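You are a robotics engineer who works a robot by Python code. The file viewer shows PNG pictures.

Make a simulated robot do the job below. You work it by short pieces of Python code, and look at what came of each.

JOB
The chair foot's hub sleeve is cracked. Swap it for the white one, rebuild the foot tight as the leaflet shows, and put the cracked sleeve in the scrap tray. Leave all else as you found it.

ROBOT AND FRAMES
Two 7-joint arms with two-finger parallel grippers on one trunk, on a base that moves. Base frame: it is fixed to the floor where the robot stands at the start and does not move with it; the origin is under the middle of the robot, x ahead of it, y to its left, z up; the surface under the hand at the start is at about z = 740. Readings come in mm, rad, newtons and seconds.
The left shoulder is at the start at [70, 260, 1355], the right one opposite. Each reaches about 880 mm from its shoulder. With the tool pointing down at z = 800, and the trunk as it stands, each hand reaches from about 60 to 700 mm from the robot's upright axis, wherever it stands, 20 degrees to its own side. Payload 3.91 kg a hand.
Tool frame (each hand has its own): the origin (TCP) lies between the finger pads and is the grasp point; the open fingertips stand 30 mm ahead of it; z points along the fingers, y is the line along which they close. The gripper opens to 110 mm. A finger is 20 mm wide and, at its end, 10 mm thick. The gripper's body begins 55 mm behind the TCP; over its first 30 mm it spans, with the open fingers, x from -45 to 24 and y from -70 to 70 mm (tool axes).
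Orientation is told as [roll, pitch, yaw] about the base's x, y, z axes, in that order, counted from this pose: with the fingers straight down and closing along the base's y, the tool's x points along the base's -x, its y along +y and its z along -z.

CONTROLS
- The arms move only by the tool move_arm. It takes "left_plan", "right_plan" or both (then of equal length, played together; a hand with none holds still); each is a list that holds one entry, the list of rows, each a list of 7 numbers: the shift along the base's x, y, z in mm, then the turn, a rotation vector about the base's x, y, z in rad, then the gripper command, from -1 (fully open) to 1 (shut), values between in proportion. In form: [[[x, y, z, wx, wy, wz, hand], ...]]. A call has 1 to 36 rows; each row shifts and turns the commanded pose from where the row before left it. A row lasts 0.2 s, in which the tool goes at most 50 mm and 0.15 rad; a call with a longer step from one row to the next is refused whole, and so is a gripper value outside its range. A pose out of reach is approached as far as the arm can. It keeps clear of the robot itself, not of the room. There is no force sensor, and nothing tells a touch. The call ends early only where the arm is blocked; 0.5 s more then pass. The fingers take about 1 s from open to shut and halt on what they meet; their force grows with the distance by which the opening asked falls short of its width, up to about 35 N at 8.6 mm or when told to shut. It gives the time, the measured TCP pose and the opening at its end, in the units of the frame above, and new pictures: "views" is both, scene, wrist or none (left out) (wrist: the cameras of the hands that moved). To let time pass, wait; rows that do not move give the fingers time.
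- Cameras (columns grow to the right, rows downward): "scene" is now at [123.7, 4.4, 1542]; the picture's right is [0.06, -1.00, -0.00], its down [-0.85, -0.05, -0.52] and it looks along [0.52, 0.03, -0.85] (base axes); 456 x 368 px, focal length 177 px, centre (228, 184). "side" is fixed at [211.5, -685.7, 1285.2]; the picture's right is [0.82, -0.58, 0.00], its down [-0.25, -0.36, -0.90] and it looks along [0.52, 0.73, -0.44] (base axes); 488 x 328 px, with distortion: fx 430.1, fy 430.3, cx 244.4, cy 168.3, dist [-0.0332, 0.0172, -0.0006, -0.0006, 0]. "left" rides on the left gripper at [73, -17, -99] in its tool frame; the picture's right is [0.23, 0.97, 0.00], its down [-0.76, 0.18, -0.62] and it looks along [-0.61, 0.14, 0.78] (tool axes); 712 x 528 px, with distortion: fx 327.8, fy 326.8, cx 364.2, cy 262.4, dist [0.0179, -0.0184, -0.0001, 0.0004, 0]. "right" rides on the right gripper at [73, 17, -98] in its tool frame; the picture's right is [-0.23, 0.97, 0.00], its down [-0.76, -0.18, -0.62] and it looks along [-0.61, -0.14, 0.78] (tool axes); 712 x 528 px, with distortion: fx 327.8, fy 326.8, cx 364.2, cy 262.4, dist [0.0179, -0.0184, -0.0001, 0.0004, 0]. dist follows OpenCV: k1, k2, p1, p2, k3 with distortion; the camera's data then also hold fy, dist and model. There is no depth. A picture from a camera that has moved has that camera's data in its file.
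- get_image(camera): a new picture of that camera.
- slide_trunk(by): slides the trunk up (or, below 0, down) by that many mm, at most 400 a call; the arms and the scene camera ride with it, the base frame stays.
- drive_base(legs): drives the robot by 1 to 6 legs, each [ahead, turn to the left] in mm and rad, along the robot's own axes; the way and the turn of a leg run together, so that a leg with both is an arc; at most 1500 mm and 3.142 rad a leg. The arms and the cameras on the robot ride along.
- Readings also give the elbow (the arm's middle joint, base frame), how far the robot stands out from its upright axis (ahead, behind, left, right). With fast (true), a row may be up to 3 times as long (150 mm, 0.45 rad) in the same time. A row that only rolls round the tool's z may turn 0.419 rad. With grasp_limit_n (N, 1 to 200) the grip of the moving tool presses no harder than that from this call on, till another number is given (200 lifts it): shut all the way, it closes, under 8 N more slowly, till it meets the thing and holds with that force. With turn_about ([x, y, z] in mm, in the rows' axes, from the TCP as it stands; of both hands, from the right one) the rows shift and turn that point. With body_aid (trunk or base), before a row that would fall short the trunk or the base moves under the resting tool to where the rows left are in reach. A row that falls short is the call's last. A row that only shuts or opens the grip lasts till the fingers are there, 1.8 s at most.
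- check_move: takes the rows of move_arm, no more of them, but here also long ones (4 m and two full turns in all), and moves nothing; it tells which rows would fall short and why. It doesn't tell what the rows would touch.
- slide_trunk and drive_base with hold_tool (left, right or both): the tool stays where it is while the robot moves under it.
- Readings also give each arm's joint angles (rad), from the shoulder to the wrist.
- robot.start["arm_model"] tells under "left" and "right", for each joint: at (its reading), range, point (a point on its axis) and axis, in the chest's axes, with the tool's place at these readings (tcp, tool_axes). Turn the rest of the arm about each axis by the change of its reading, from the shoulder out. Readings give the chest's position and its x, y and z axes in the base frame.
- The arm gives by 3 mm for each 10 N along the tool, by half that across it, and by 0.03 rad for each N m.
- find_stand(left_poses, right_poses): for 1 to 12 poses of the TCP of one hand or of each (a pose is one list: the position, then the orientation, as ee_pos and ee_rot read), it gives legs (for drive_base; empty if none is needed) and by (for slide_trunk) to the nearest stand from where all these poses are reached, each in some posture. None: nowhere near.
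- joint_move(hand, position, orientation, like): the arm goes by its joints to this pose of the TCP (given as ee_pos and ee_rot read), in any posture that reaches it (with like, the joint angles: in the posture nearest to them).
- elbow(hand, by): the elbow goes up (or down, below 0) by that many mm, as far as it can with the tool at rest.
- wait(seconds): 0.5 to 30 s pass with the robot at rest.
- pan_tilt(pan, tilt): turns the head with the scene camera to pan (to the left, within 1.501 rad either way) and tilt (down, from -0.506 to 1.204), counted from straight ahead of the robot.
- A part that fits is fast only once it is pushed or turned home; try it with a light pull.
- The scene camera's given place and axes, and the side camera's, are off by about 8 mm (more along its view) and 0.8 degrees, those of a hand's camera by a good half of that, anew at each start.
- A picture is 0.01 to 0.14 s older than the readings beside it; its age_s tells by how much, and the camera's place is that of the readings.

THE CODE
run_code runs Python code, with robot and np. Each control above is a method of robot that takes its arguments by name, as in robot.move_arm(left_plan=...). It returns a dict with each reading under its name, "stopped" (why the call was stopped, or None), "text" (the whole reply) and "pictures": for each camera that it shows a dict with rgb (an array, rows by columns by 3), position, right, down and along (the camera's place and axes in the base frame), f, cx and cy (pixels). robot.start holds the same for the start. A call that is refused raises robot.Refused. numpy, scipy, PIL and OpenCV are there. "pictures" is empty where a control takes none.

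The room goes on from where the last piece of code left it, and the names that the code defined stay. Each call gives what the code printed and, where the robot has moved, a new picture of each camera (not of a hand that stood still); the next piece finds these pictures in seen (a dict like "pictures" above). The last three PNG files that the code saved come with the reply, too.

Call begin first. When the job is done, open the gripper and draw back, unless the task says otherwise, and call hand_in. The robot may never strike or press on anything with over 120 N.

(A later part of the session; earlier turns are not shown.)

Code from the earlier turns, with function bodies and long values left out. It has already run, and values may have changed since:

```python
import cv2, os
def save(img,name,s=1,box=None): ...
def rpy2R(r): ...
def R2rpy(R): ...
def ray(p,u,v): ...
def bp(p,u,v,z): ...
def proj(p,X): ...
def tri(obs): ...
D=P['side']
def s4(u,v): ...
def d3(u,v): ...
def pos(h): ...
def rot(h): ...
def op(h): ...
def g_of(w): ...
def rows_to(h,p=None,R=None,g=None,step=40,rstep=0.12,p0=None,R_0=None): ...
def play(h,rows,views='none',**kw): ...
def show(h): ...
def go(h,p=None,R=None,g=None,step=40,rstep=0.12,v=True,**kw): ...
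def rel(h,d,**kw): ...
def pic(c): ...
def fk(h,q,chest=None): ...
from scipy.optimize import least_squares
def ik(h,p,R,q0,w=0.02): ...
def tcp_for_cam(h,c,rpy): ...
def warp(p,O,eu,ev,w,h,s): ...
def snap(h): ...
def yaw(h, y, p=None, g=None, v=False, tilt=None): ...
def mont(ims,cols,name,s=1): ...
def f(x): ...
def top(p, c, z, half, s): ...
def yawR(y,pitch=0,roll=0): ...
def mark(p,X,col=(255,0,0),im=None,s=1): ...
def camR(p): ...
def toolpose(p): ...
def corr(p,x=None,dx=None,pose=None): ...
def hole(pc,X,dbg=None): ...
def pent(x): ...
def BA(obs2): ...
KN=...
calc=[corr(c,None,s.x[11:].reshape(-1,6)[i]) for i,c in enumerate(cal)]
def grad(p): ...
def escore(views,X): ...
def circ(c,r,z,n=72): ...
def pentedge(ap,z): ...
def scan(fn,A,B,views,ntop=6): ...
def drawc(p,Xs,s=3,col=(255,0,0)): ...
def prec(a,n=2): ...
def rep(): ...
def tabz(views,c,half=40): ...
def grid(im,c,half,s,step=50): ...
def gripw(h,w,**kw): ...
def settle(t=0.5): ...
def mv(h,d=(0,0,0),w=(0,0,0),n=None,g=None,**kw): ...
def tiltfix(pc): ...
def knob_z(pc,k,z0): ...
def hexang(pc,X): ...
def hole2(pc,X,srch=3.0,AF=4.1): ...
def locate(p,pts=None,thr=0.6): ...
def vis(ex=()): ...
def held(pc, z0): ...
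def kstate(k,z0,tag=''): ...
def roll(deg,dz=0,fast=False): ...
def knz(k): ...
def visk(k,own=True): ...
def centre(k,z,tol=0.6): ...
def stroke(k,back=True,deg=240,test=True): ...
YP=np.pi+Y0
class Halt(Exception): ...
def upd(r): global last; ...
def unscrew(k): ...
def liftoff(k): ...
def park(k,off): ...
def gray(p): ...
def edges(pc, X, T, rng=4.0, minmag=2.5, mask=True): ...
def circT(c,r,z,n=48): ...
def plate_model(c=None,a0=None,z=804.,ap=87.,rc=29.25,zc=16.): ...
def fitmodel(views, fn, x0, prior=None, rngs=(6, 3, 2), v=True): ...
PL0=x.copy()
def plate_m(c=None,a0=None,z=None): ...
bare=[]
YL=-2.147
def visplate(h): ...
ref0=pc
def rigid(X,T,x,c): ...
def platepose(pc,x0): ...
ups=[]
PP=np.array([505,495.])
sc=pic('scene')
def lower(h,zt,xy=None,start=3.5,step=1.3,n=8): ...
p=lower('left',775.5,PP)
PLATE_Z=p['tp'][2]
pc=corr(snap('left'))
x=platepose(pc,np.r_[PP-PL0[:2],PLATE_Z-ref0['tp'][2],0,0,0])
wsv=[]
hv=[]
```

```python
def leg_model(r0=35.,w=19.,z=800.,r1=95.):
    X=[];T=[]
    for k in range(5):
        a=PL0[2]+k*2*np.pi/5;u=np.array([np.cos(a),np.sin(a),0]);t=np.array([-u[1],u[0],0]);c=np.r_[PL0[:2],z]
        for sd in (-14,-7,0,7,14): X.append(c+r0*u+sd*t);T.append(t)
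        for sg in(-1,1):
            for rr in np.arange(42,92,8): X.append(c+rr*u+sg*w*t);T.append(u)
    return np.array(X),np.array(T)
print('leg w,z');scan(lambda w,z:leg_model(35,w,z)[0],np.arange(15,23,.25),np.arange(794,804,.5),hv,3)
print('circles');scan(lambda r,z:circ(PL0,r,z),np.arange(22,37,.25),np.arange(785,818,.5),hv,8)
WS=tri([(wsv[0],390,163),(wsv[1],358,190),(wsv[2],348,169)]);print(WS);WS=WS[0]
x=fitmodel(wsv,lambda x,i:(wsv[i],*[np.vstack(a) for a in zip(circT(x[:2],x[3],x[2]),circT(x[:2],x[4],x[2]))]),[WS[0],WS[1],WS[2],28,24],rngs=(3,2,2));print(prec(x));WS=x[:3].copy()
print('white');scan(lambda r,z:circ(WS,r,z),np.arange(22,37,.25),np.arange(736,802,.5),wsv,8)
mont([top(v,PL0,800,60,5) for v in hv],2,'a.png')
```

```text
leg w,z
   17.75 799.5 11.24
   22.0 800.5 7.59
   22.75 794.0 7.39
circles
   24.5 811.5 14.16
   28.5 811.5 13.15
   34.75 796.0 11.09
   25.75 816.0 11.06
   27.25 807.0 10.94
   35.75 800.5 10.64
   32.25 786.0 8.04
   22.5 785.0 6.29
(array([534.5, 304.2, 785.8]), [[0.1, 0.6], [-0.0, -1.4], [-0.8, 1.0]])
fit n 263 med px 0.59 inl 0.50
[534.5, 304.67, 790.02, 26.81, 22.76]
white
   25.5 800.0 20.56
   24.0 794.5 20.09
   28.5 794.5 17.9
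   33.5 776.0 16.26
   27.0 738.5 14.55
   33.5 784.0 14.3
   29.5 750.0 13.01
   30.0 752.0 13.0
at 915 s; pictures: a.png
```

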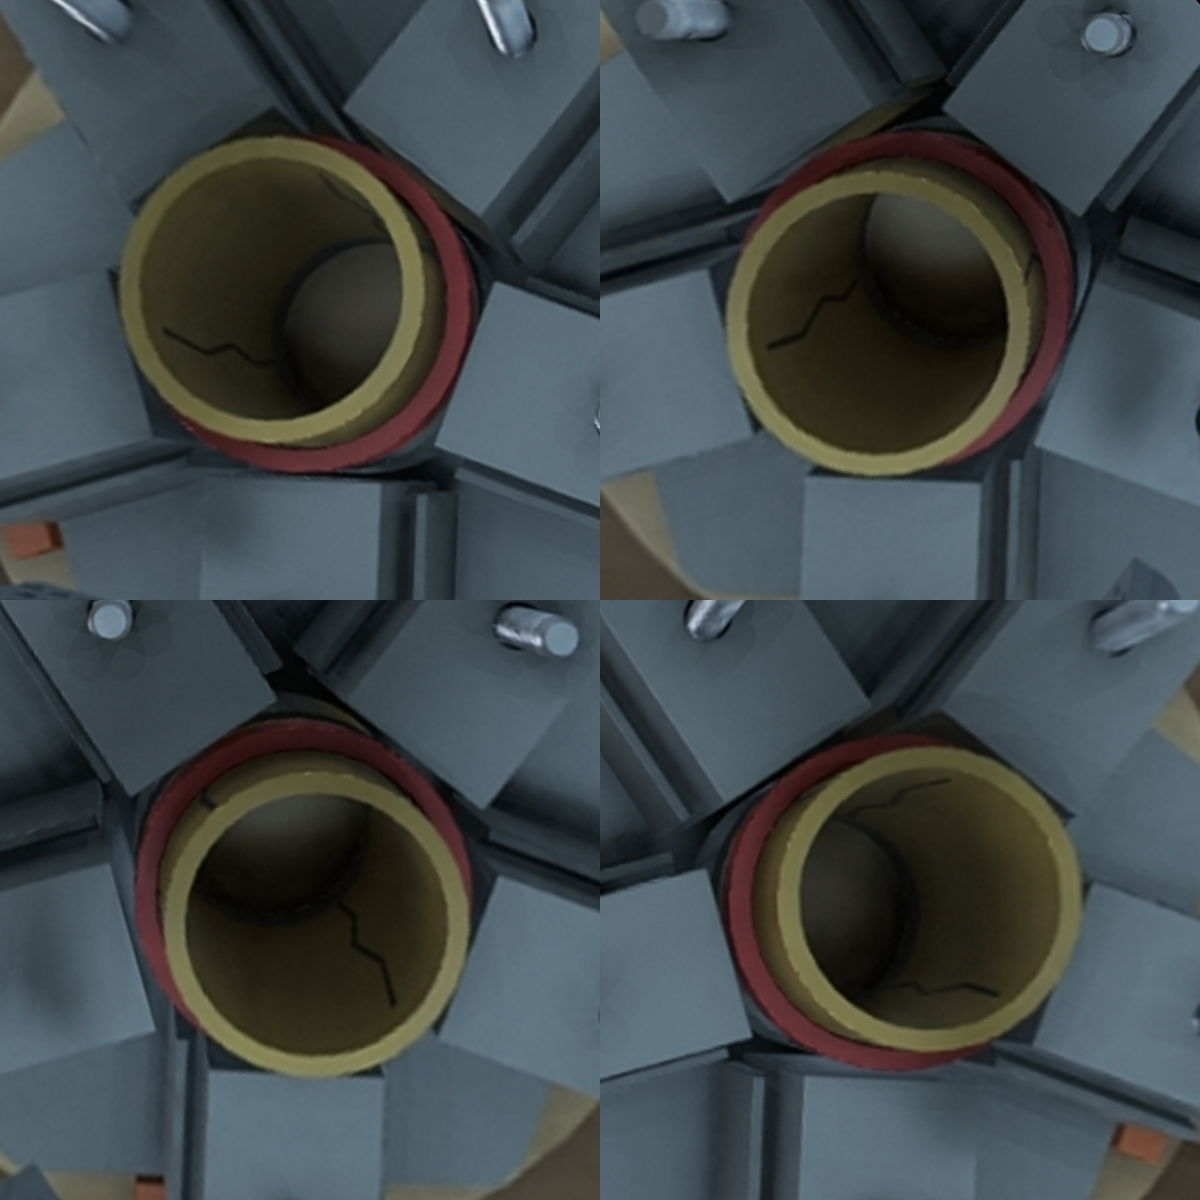

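```python
def stack(*ms): return [np.vstack(a) for a in zip(*ms)]
def studs(z=818.,r=3.): return stack(*[circT(KN[k],r,z,8) for k in range(5)])
Nv=len(hv)
def fn(x,i):
    return (corr(hv[i],None,x[9+6*i:15+6*i]),*stack(leg_model(x[0],x[1],x[2]),circT(x[3:5],x[6],x[5]),circT(x[3:5],x[7],x[5]),studs(x[8])))
x=fitmodel(hv,fn,np.r_[35.75,17.75,799.5,PL0[0],PL0[1],811.5,28.5,24.4,818,np.zeros(6*Nv)],np.r_[np.full(9,3.),np.tile([.7,.7,.7,1.5,1.5,1.5],Nv)],rngs=(3,2,2));print(prec(x[:9]));print(x[9:].reshape(-1,6))
HM=x[:9].copy();hvc=[fn(x,i)[0] for i in range(Nv)]
LM=stack(leg_model(*HM[:3]),studs(HM[8]))
print('circles');scan(lambda r,z:circ(HM[3:5],r,z),np.arange(30,37,.25),np.arange(785,805,.5),hvc,4)
def vishub(h,extra=None,v=True):
    p=snap(h);M=LM if extra is None else stack(LM,extra)
    dx=fitmodel([p],lambda x,i:(corr(p,None,x),*M),np.zeros(6),np.array([1,1,1,2,2,2.]),rngs=(4,3,2),v=v)
    return corr(p,None,dx)
def servo(h,tgt,visf,tol=0.5,n=4,yw=None):
    for it in range(n):
        settle();pc=visf();e=np.array(tgt)-pc['tp'];w=tiltfix(pc)
        if yw is not None: w[2]=(yw-R2rpy(pc['tR'])[2]+np.pi)%(2*np.pi)-np.pi
        print('  e',prec(e),'w',prec(w,4))
        if np.linalg.norm(e)<tol and np.linalg.norm(w)<0.006: break
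        if it<n-1: mv(h,e,w if np.linalg.norm(w)>0.004 else (0,0,0),n=max(1,int(np.linalg.norm(e)/12)))
    return pc
SM=stack(circT(HM[3:5],HM[6],HM[5]),circT(HM[3:5],HM[7],HM[5]))
YS=3.75
yaw('right',YS,[HM[3],HM[4],855],g=g_of(72))
pc=servo('right',[HM[3],HM[4],833],lambda:vishub('right',SM))
print(gripw('right',0));settle();pc=vishub('right',SM);print(pc['tp']);refS=pc
```

```text
fit n 728 med px 0.60 inl 0.50
[35.79, 18.21, 796.7, 631.06, -61.43, 811.45, 27.38, 26.15, 820.18]
[[  0.6   1.3  -0.    0.8  18.7  -5.6]
 [ -2.1  -0.3  -0.   -0.4   0.1  -0.3]
 [ -1.5   0.6  -0.  -33.3  -6.5   2.6]
 [  0.3  -0.4   0.1  -0.4   0.1   6.2]]
circles
   36.5 790.0 11.01
   31.0 804.5 10.75
   36.5 796.0 10.68
   30.25 799.5 10.33
fit n 193 med px 0.89 inl 0.36
  e [-1.62, -2.25, -23.75] w [0.0192, 0.0316, 0.0]
fit n 185 med px 0.82 inl 0.46
  e [-2.36, 0.26, 0.29] w [-0.0163, -0.0259, -0.0]
fit n 170 med px 0.71 inl 0.41
  e [1.67, 1.58, 2.24] w [-0.0025, 0.0165, 0.0]
fit n 176 med px 0.64 inl 0.46
  e [-1.38, -0.86, -0.63] w [-0.0036, -0.0293, -0.0]
56.9
fit n 183 med px 0.99 inl 0.38
[630.8 -60.9 832. ]
at 923 s; pictures: scene, right, side
```

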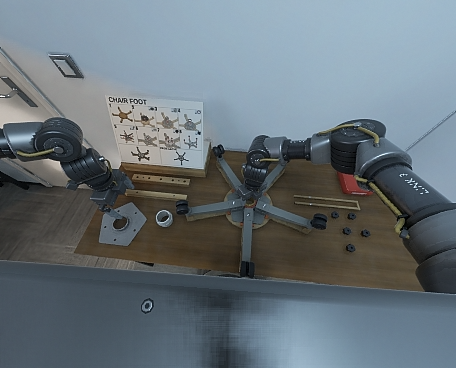

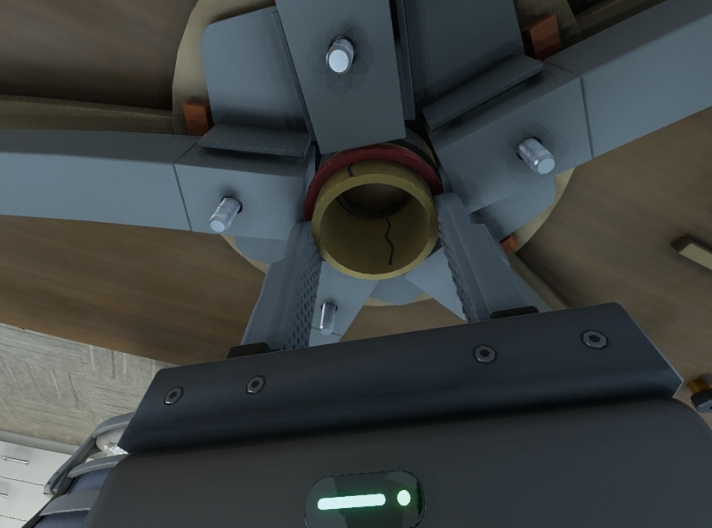

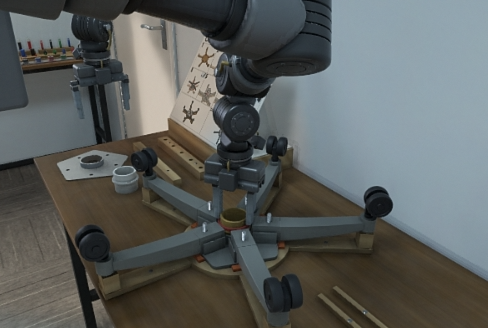

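```python
show('right');gripw('right',72);mv('right',[0,0,15])
_corr0=corr
def corr(p,x=None,dx=None,pose=None):
    if 'pose0' not in p:
        p['pose0']=(p['tp'],p['tR']) if p.get('done') else toolpose(p)
    q=_corr0(p,x,dx,p['pose0'] if pose is None else pose);q['done']=True
    return q
for v in hv+wsv+[ref0]+ups+bare+calc: v['done']=True
def fitmodel(views,fn,x0,prior=None,rngs=(6,3,2),v=True):
    x=np.array(x0,float);x00=x.copy()
    for rng in rngs:
        E=[edges(*fn(x,i),rng=rng) for i in range(len(views))]
        def f(x):
            out=[]
            for i,(idx,uv,nn) in enumerate(E):
                pc,X,T=fn(x,i);r=((proj(pc,X[idx])-uv)*nn).sum(1)/0.5
                out.append(np.sign(r)*np.sqrt(2*(np.sqrt(1+r*r)-1)) if rng>3 else np.sign(r)*np.sqrt(np.log1p(r*r)))
            if prior is not None: out.append((x-x00)/prior)
            return np.concatenate(out)
        s=least_squares(f,x,x_scale='jac');x=s.x
    n=sum(len(e[0]) for e in E)
    global FITQ; FITQ=np.mean(np.abs(s.fun[:n])<1.0)
    if v: print('fit n',n,'med px %.2f'%(np.median(np.abs(s.fun[:n]))*.5),'inl %.2f'%FITQ)
    return x
x=fitmodel(hv,fn,np.r_[35.75,17.75,799.5,PL0[0],PL0[1],811.5,28.5,24.4,818,np.zeros(6*Nv)],np.r_[np.full(9,3.),np.tile([.7,.7,.7,1.5,1.5,1.5],Nv)],rngs=(3,2,2));print(prec(x[:9]));print(x[9:].reshape(-1,6))
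HM=x[:9].copy();hvc=[fn(x,i)[0] for i in range(Nv)]
LM=stack(leg_model(*HM[:3]),studs(HM[8]));SM=stack(circT(HM[3:5],HM[6],HM[5]),circT(HM[3:5],HM[7],HM[5]))
print('circles');scan(lambda r,z:circ(HM[3:5],r,z),np.arange(30,37,.25),np.arange(785,805,.5),hvc,4)
settle();pc=vishub('right',SM);print(pc['tp'],prec(R2rpy(pc['tR']),4));show('right')
save(drawc(pc,[LM[0],SM[0]],2),'a.png',1,(200,0,1300,700))
```

```text
right pos [630.5 -61.  833. ] rpy [-0.016, -0.019, -2.531] open 56.9 q [1.295, 0.086, -1.96, 1.375, -1.119, -0.168, -0.881] t 922.8
fit n 907 med px 0.19 inl 0.93
[35.72, 17.69, 799.03, 632.32, -61.68, 811.0, 28.52, 24.57, 817.13]
[[ 0.3 -0.5 -0.2  0.4 -0.7 -1.3]
 [ 0.8 -0.5  0.2  0.1  0.1 -0.7]
 [-0.4  0.8 -0.2 -0.5  0.6 -1.2]
 [ 0.5  0.2  0.2 -0.4  0.6 -0.7]]
circles
   34.75 795.5 11.33
   36.0 800.0 10.84
   30.25 801.5 10.3
   31.75 804.5 9.47
fit n 188 med px 0.39 inl 0.63
[630.2 -61.3 847.2] [-0.0177, -0.0211, -2.5309]
right pos [628.7 -61.7 847.2] rpy [-0.016, -0.019, -2.532] open 71.8 q [1.319, 0.096, -1.944, 1.417, -1.145, -0.162, -0.853] t 924.5
at 925 s; pictures: scene, right, side, a.png
```

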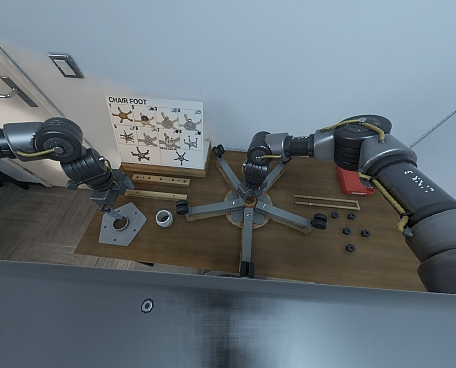

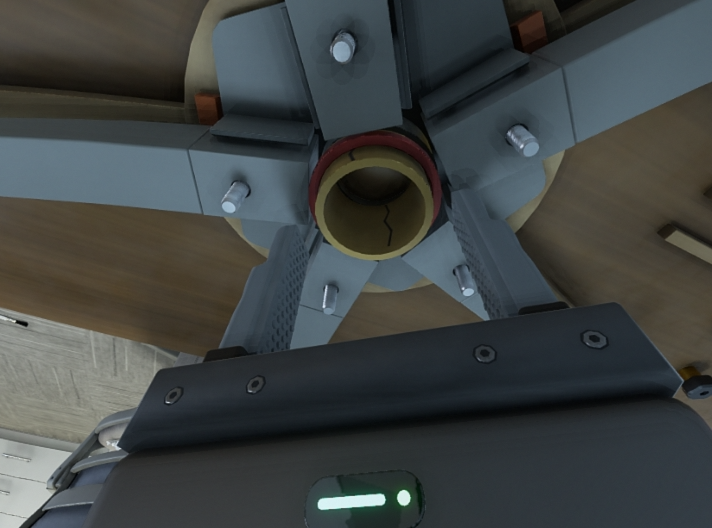

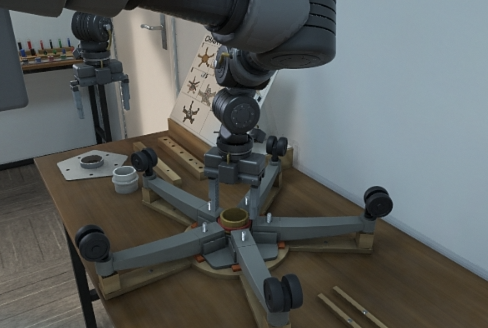

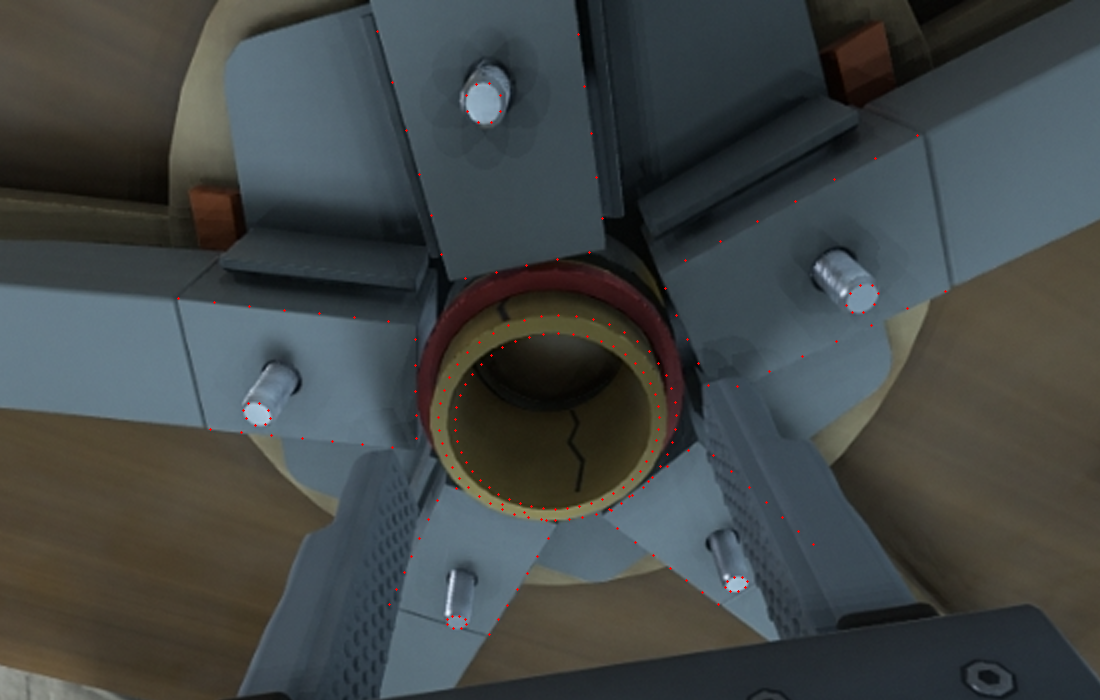

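```python
def sleeve_m(c,z=None): 
    z=HM[5] if z is None else z
    return stack(circT(c,HM[6],z),circT(c,HM[7],z))
def fitsleeve(pc,X0,pz=2.):
    return fitmodel([pc],lambda x,i:(pc,*sleeve_m(x[:2],x[2])),X0,np.array([3,3,pz]),rngs=(4,3,2),v=False)
pc=servo('right',[HM[3],HM[4],845],lambda:vishub('right'))
s0=fitsleeve(pc,np.r_[HM[3:6]],0.3);print('sleeve',s0,FITQ)
pc=servo('right',[s0[0],s0[1],832],lambda:vishub('right'))
print(gripw('right',0));settle();pc=vishub('right');refS=pc;s1=fitsleeve(pc,s0);print(pc['tp'],'sleeve',s1,FITQ)
for d in (3,4,6):
    mv('right',[0,0,d],n=2);settle();pc=vishub('right');s=fitsleeve(pc,s1+pc['tp']-refS['tp']);print(pc['tp'],prec(R2rpy(pc['tR']),3),'sleeve',s,FITQ,op('right'))
```

```text
fit n 126 med px 0.29 inl 0.76
  e [2.21, -0.53, -2.06] w [-0.002, -0.0278, -0.0]
fit n 128 med px 0.31 inl 0.79
  e [0.08, 0.39, -0.44] w [-0.0034, -0.002, -0.0]
fit n 127 med px 0.25 inl 0.78
  e [0.85, 0.27, -0.41] w [-0.0032, -0.0017, -0.0]
fit n 125 med px 0.30 inl 0.78
  e [-0.42, -0.95, -0.17] w [-0.0037, -0.0016, -0.0]
sleeve [631.7 -59.8 811.2] 0.9583333333333334
fit n 126 med px 0.28 inl 0.79
  e [-1.03, 0.95, -13.19] w [-0.0038, -0.0016, -0.0]
fit n 115 med px 0.32 inl 0.77
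  e [0.23, -0.39, 0.55] w [0.0032, 0.0073, 0.0]
fit n 116 med px 0.27 inl 0.75
  e [0.4, 0.68, -0.26] w [-0.0025, -0.0013, -0.0]
fit n 115 med px 0.28 inl 0.75
  e [-0.49, -0.21, 0.44] w [-0.004, -0.0014, -0.0]
57.0
fit n 108 med px 0.37 inl 0.72
[631.9 -59.4 831.4] sleeve [631.3 -59.8 811.1] 0.8736842105263158
fit n 108 med px 0.38 inl 0.69
[632.1 -59.3 834.1] [-0.004, 0.001, -2.531] sleeve [631.5 -59.7 813.7] 0.8947368421052632 57.0
fit n 113 med px 0.35 inl 0.76
[632.3 -60.2 838.4] [-0.004, 0.001, -2.531] sleeve [631.7 -60.6 818.1] 0.8541666666666666 57.0
fit n 114 med px 0.36 inl 0.74
[632.7 -60.  844.7] [-0.004, -0.0, -2.531] sleeve [632.1 -60.3 824.4] 0.9042553191489362 57.0
at 937 s; pictures: scene, right, side
```

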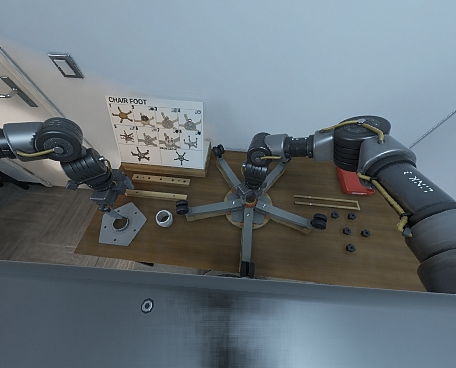

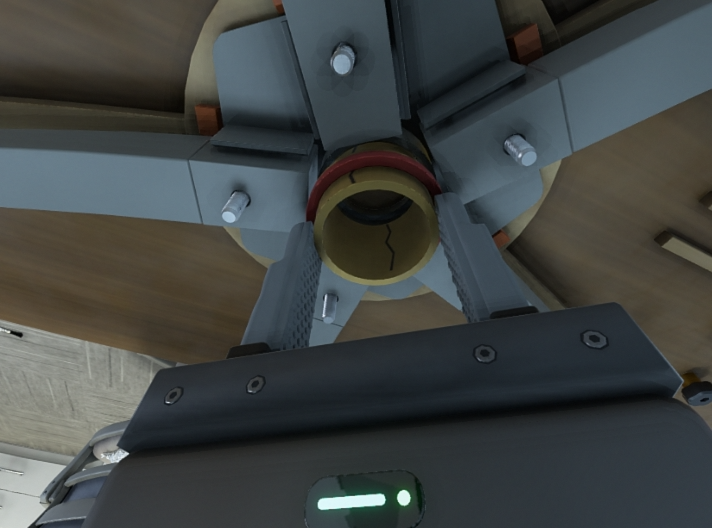

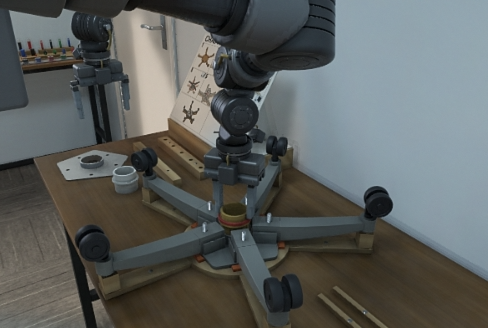

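```python
mv('right',[0.3,-1,15],n=3);mv('right',[0,0,25],n=4);mv('right',[0,0,30],n=3);settle();p1=corr(snap('right'))
sd=pic('side');save(sd['rgb'],'a.png',5,(170,130,310,270))
OS=np.array([748,-400.])
yaw('right',YS,[632,-62,970])
yaw('right',YP,[*OS,970],v=True)
yaw('right',YP,[*OS,860],v=True);settle();p=corr(snap('right'))
```

```text
right pos [ 749.1 -399.9  969.1] rpy [0.001, 0.005, 3.098] open 57.0 q [1.602, 0.661, -2.028, 1.223, -1.159, 0.164, -0.934] t 944.0
right pos [ 749.3 -399.1  859.7] rpy [0.0, 0.002, 3.1] open 57.0 q [1.379, 0.565, -2.053, 0.988, -0.984, 0.164, -1.014] t 945.2
at 946 s; pictures: scene, right, side, a.png
```

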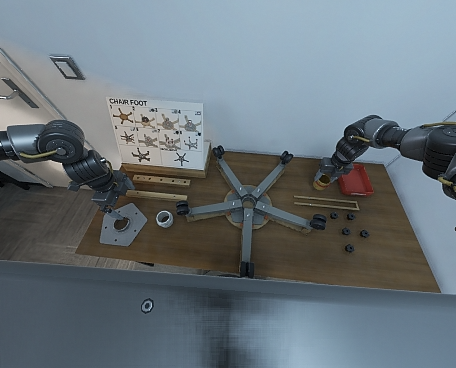

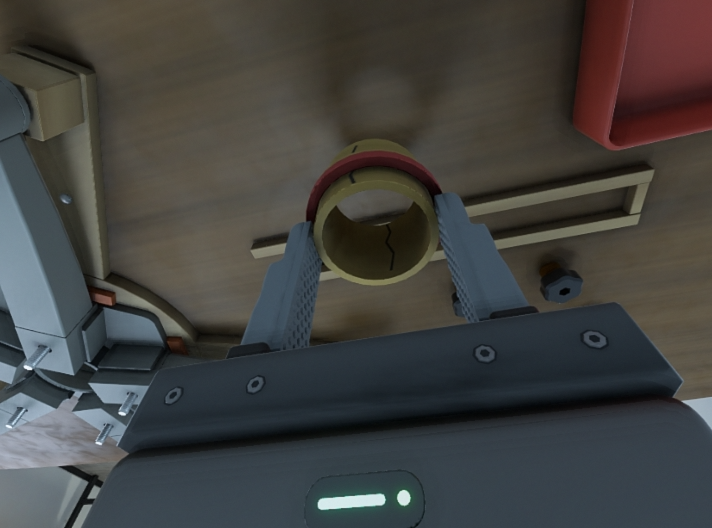

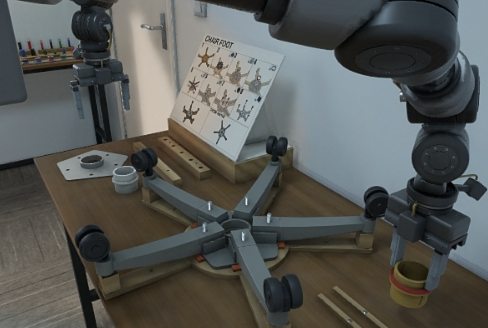

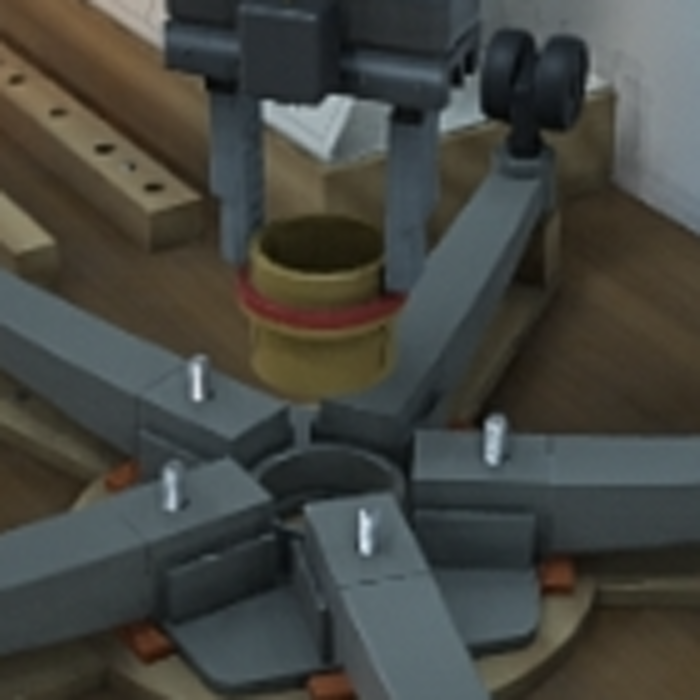

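```python
OS=np.array([755,-400.])
p=lower('right',815,OS,start=5)
zs=p['tp'][2]-20.3
mv('right',[0,0,1]);gripw('right',62);gripw('right',88);mv('right',[0,0,25]);settle()
ov=[corr(snap('right'))]
for y in (1.7,4.5):
    yaw('right',y,[*OS,845]);settle();ov.append(corr(snap('right')))
def fno(x,i): return (corr(ov[i],None,x[3+6*i:9+6*i]),*sleeve_m(x[:2],x[2]))
x=fitmodel(ov,fno,np.r_[OS,zs,np.zeros(18)],np.r_[3,3,1.,np.tile([.7,.7,.7,1.5,1.5,1.5],3)],rngs=(4,3,2));print(x[:3],zs)
OSX=x[:3].copy();ovc=[fno(x,i)[0] for i in range(3)]
scan(lambda r,z:circ(OSX,r,z),np.arange(29,37,.25),np.arange(765,790,.5),ovc,5)
mont([cv2.resize(v['rgb'][100:310,270:490],None,fx=3,fy=3,interpolation=cv2.INTER_CUBIC) for v in ov],2,'a.png')
```

```text
[ 753.1 -399.6  819.3] [-0.002, -0.001, 3.101]
  818.0 [ 753.6 -399.8  818.1]
  816.7 [ 754.8 -399.3  817.3]
  815.4 [ 754.9 -398.5  815.5]
  814.1 [ 754.  -399.3  814.3]
  812.8 [ 754.4 -399.3  813.4]
  811.5 [ 754.1 -400.3  812. ]
  810.2 [ 754.5 -400.   811.7]
  808.9 [ 754.6 -400.   811.7]
fit n 288 med px 0.17 inl 0.98
[ 754.  -400.2  791.6] 791.3558889137582
   29.0 785.0 11.54
   29.25 789.5 11.27
   34.5 776.5 9.93
   33.75 778.5 9.88
   34.25 782.0 8.63
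at 967 s; pictures: scene, right, side, a.png
```

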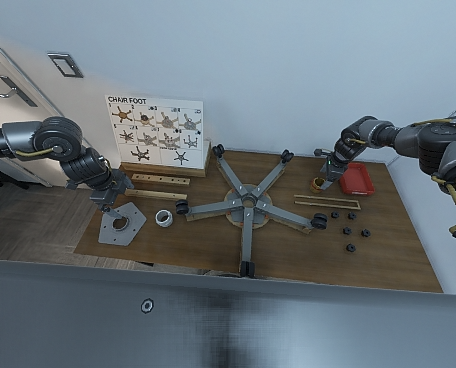

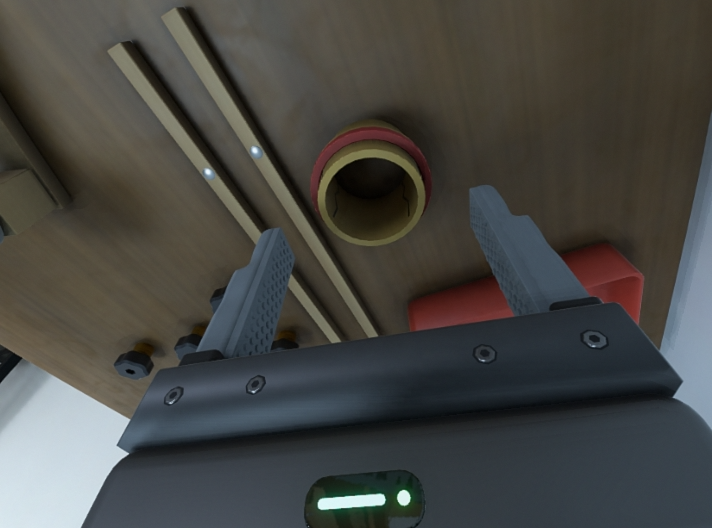

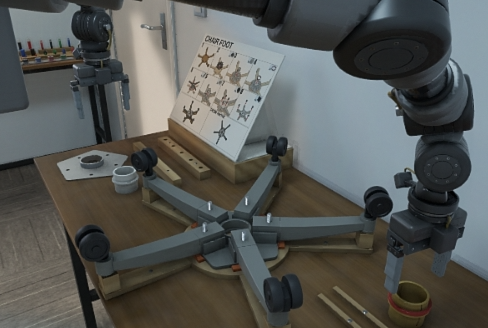

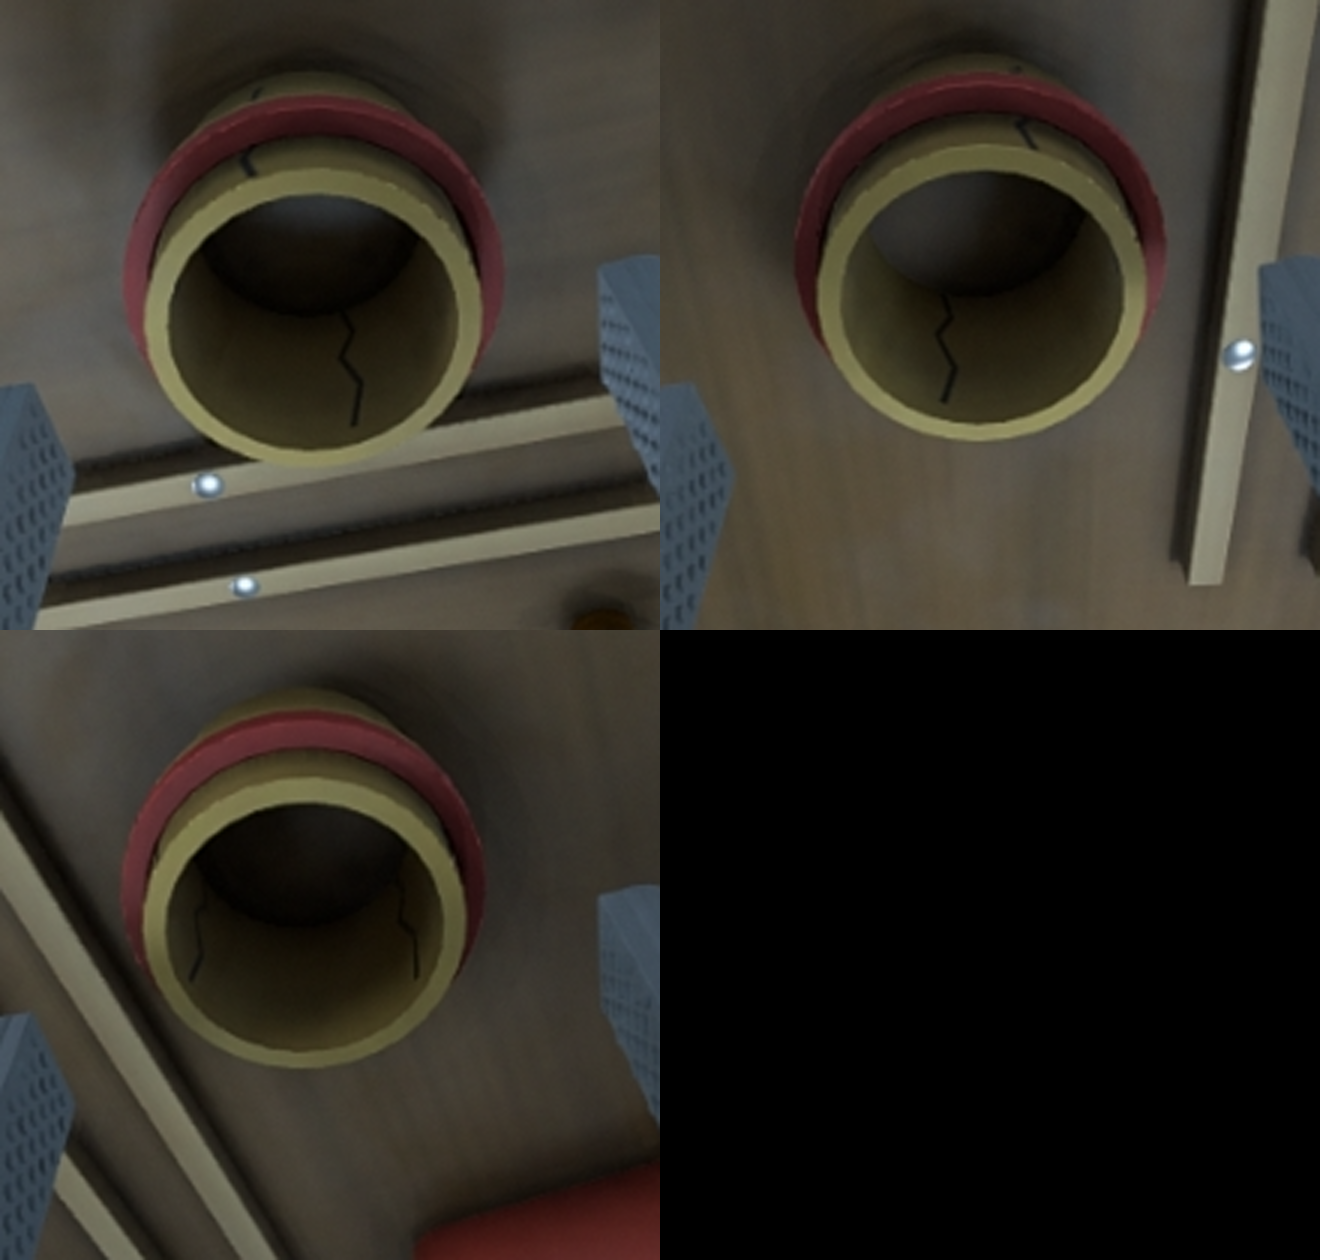

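```python
yaw('right',YP,[*OS,900])
def fnw(x,i): return (corr(wsv[i],None,x[5+6*i:11+6*i]),*stack(circT(x[:2],x[3],x[2]),circT(x[:2],x[4],x[2])))
x=fitmodel(wsv,fnw,np.r_[534.5,304.5,792,28.5,24.5,np.zeros(18)],np.r_[3,3,2.,.5,.5,np.tile([.7,.7,.7,1.5,1.5,1.5],3)],rngs=(3,2,2));print(prec(x[:5]));WS=x[:3].copy()
wsc=[fnw(x,i)[0] for i in range(3)]
scan(lambda r,z:circ(WS,r,z),np.arange(29,37,.25),np.arange(760,785,.5),wsc,4)
mont([grid(top(v,[545,270],z,90,3.3),[545,270],90,3.3,25) for z in (835,) for v in wsv[:2]]+[drawc(wsc[0],[circ(WS,33.5,772),circ(WS,28.5,740)],3)[100:694,900:1494]],2,'a.png')
print(tri([(D,*d3(428,480)),(wsv[0],570,235)]))
```

```text
fit n 288 med px 0.16 inl 0.94
[534.6, 303.59, 793.05, 28.52, 24.41]
   33.75 774.0 17.91
   32.5 784.5 14.67
   29.25 783.5 12.73
   29.0 768.5 9.64
(array([557.2, 217.8, 849.7]), [[3.0, -0.5], [-13.3, 7.1]])
at 969 s; pictures: scene, right, side, a.png
```

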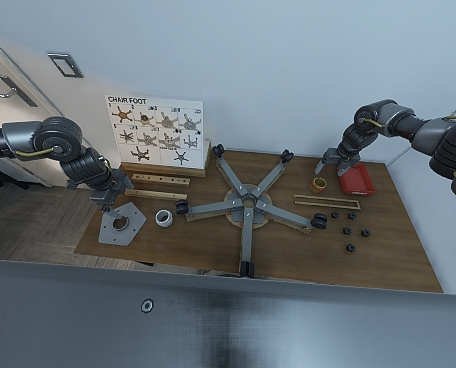

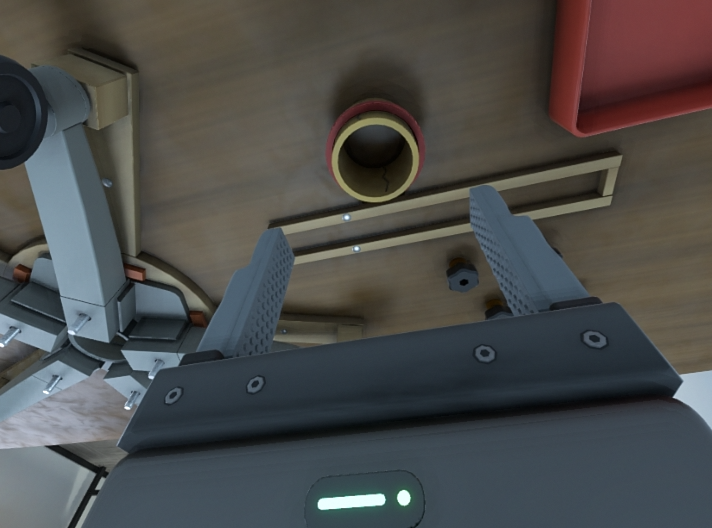

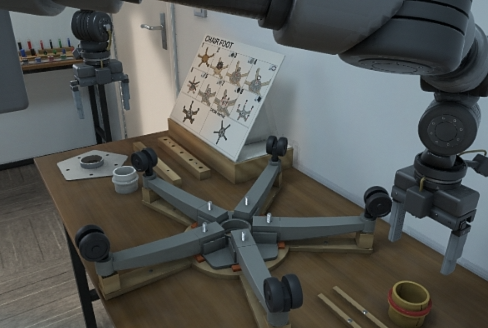

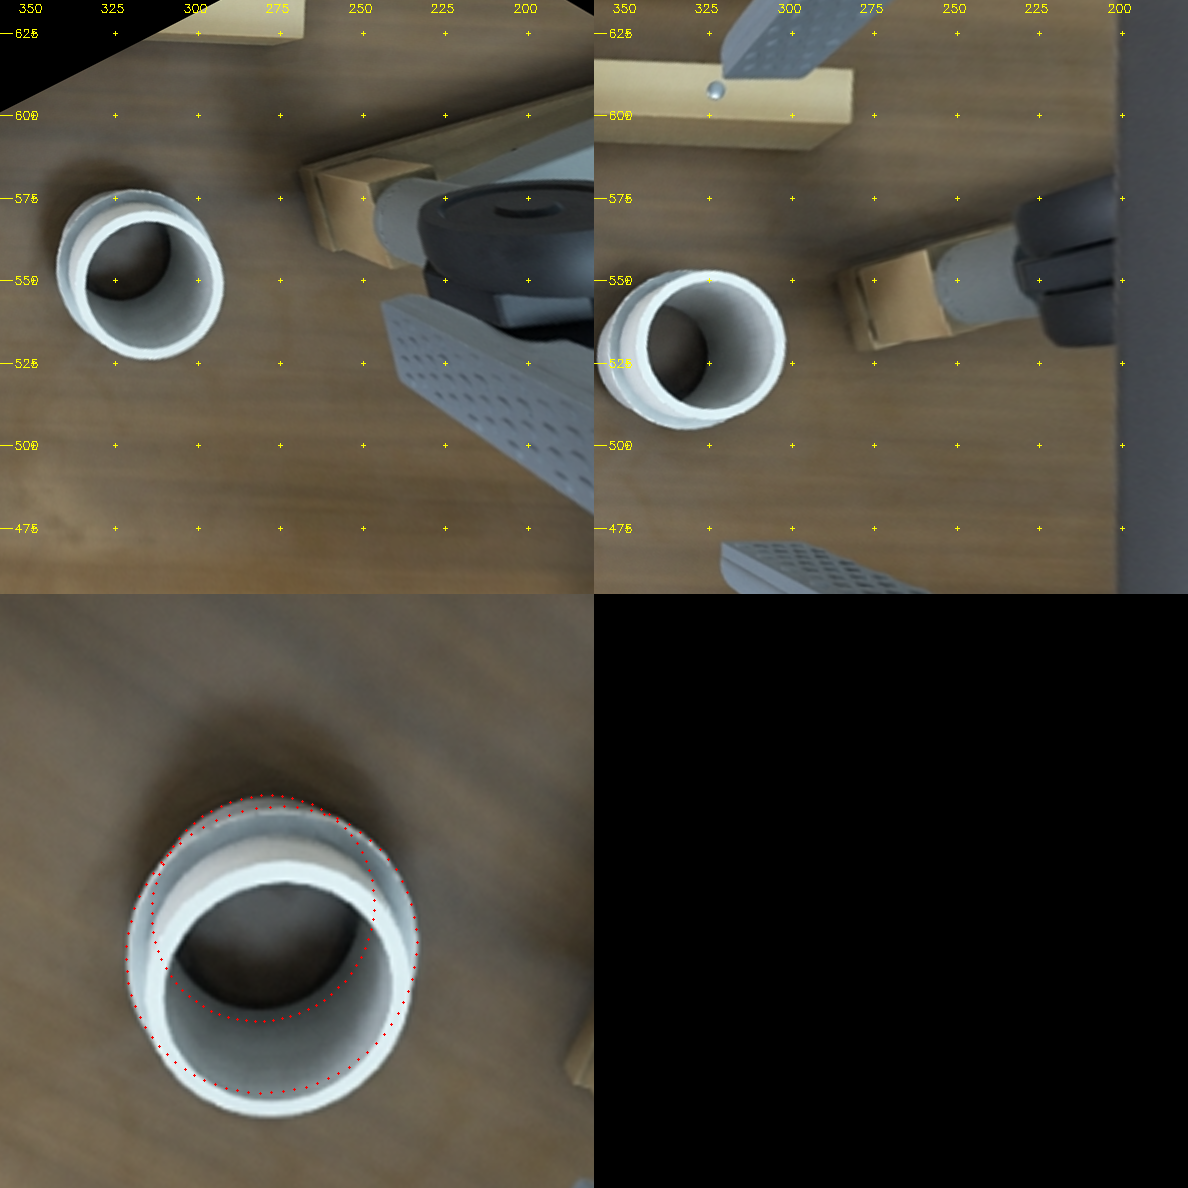

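```python
yaw('left',-1.57,[600,100,960])
ev_=[]
for y,pp in [(-1.57,[632,-90,900]),(-3.4,[605,-62,900])]:
    yaw('left',y,pp);settle();ev_.append(vishub('left'))
scan(lambda r,z:circ(PL0,r,z),np.arange(22,37,.25),np.arange(750,800,.5),ev_,8)
mont([cv2.resize(v['rgb'][0:230,250:490],None,fx=3,fy=3,interpolation=cv2.INTER_CUBIC) for v in ev_],2,'a.png')
yaw('left',-1.57,[600,100,960])
yaw('left',-1.57,[WS[0],WS[1],940],g=g_of(80))
yaw('left',-1.57,[WS[0],WS[1],845])
def visobj(h,M):
    p=snap(h)
    dx=fitmodel([p],lambda x,i:(corr(p,None,x),*M),np.zeros(6),np.array([1.5,1.5,.7,1.5,1.5,1.5]),rngs=(4,3,2))
    return corr(p,None,dx)
WM=sleeve_m(WS[:2],WS[2])
pc=servo('left',[WS[0],WS[1],WS[2]+21],lambda:visobj('left',WM))
```

```text
fit n 114 med px 0.19 inl 0.83
fit n 102 med px 0.20 inl 0.89
   33.5 780.5 14.23
   29.0 780.5 13.0
   33.75 766.5 11.81
   34.0 772.5 11.76
   36.25 798.5 11.37
   30.0 791.0 10.6
   33.75 792.5 10.03
   33.0 750.0 10.01
fit n 96 med px 0.15 inl 0.89
  e [0.79, -1.22, -30.56] w [-0.0013, -0.0014, -0.0]
fit n 95 med px 0.23 inl 0.88
  e [-0.02, -0.03, -0.34] w [-0.0008, -0.0011, -0.0]
at 986 s; pictures: scene, left, side, a.png
```

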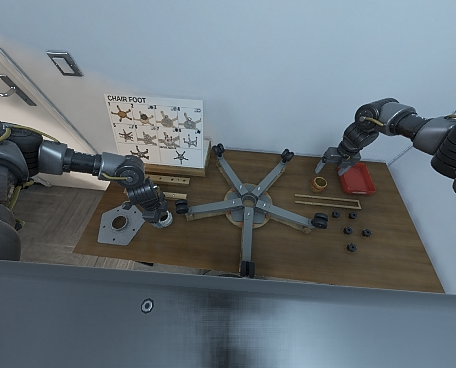

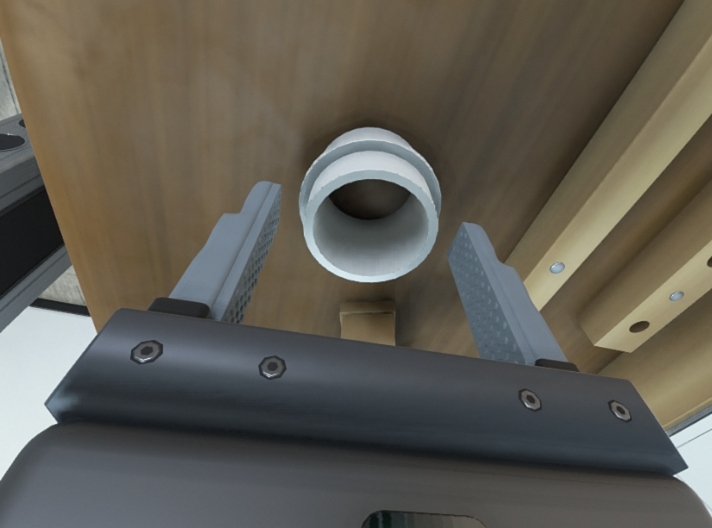

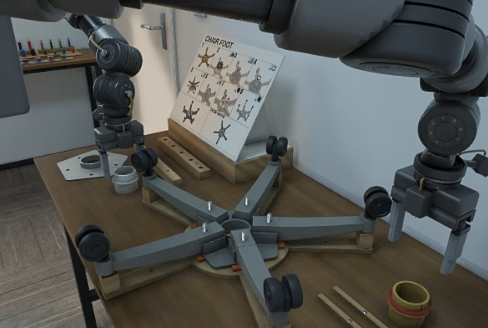

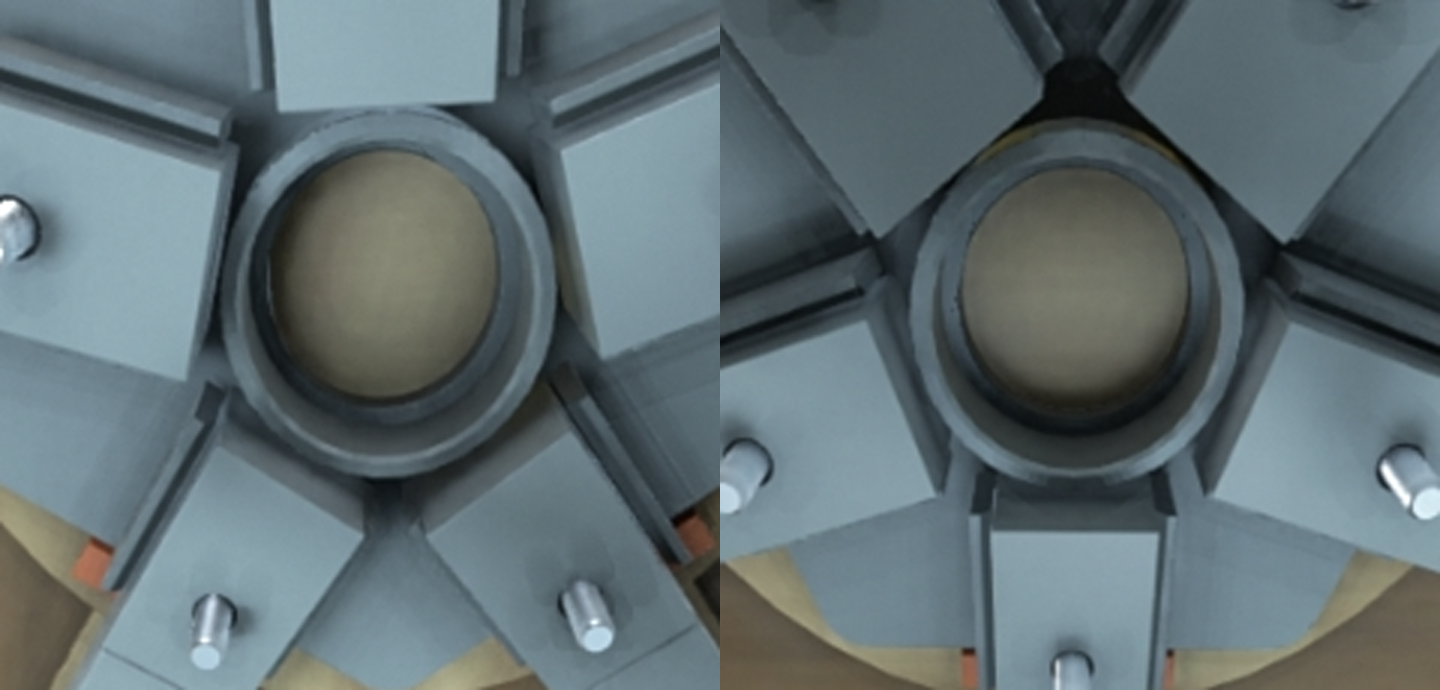

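```python
print(gripw('left',0));settle()
mv('left',[0,0,20],n=3);settle();pc=corr(snap('left'))
def inhand_sleeve(pc,d0=21.):
    s=fitsleeve(pc,pc['tp']+pc['tR']@[0,0,d0],1.0);return pc['tR'].T@(s-pc['tp'])
t=inhand_sleeve(pc);print(t,FITQ)
yaw('left',-1.57,[WS[0],WS[1],970])
YW=-1.57
yaw('left',YW,[PL0[0],PL0[1],970])
yaw('left',YW,[PL0[0],PL0[1],895]);settle()
pc=vishub('left');TS=inhand_sleeve(pc);print(pc['tp'],TS,FITQ)
save(drawc(pc,[LM[0],circ(pc['tp']+pc['tR']@TS,28.5,pc['tp'][2]-TS[2]-52),circ(pc['tp']+pc['tR']@TS,33.75,pc['tp'][2]-TS[2]-19)],3),'a.png',1,(500,0,1700,1000))
```

```text
56.1
[-0.2  0.2 21.4] 0.8404255319148937
fit n 118 med px 0.29 inl 0.75
[632.7 -61.8 895.7] [-0.2  0.3 21.5] 0.7578947368421053
at 994 s; pictures: scene, left, side, a.png
```

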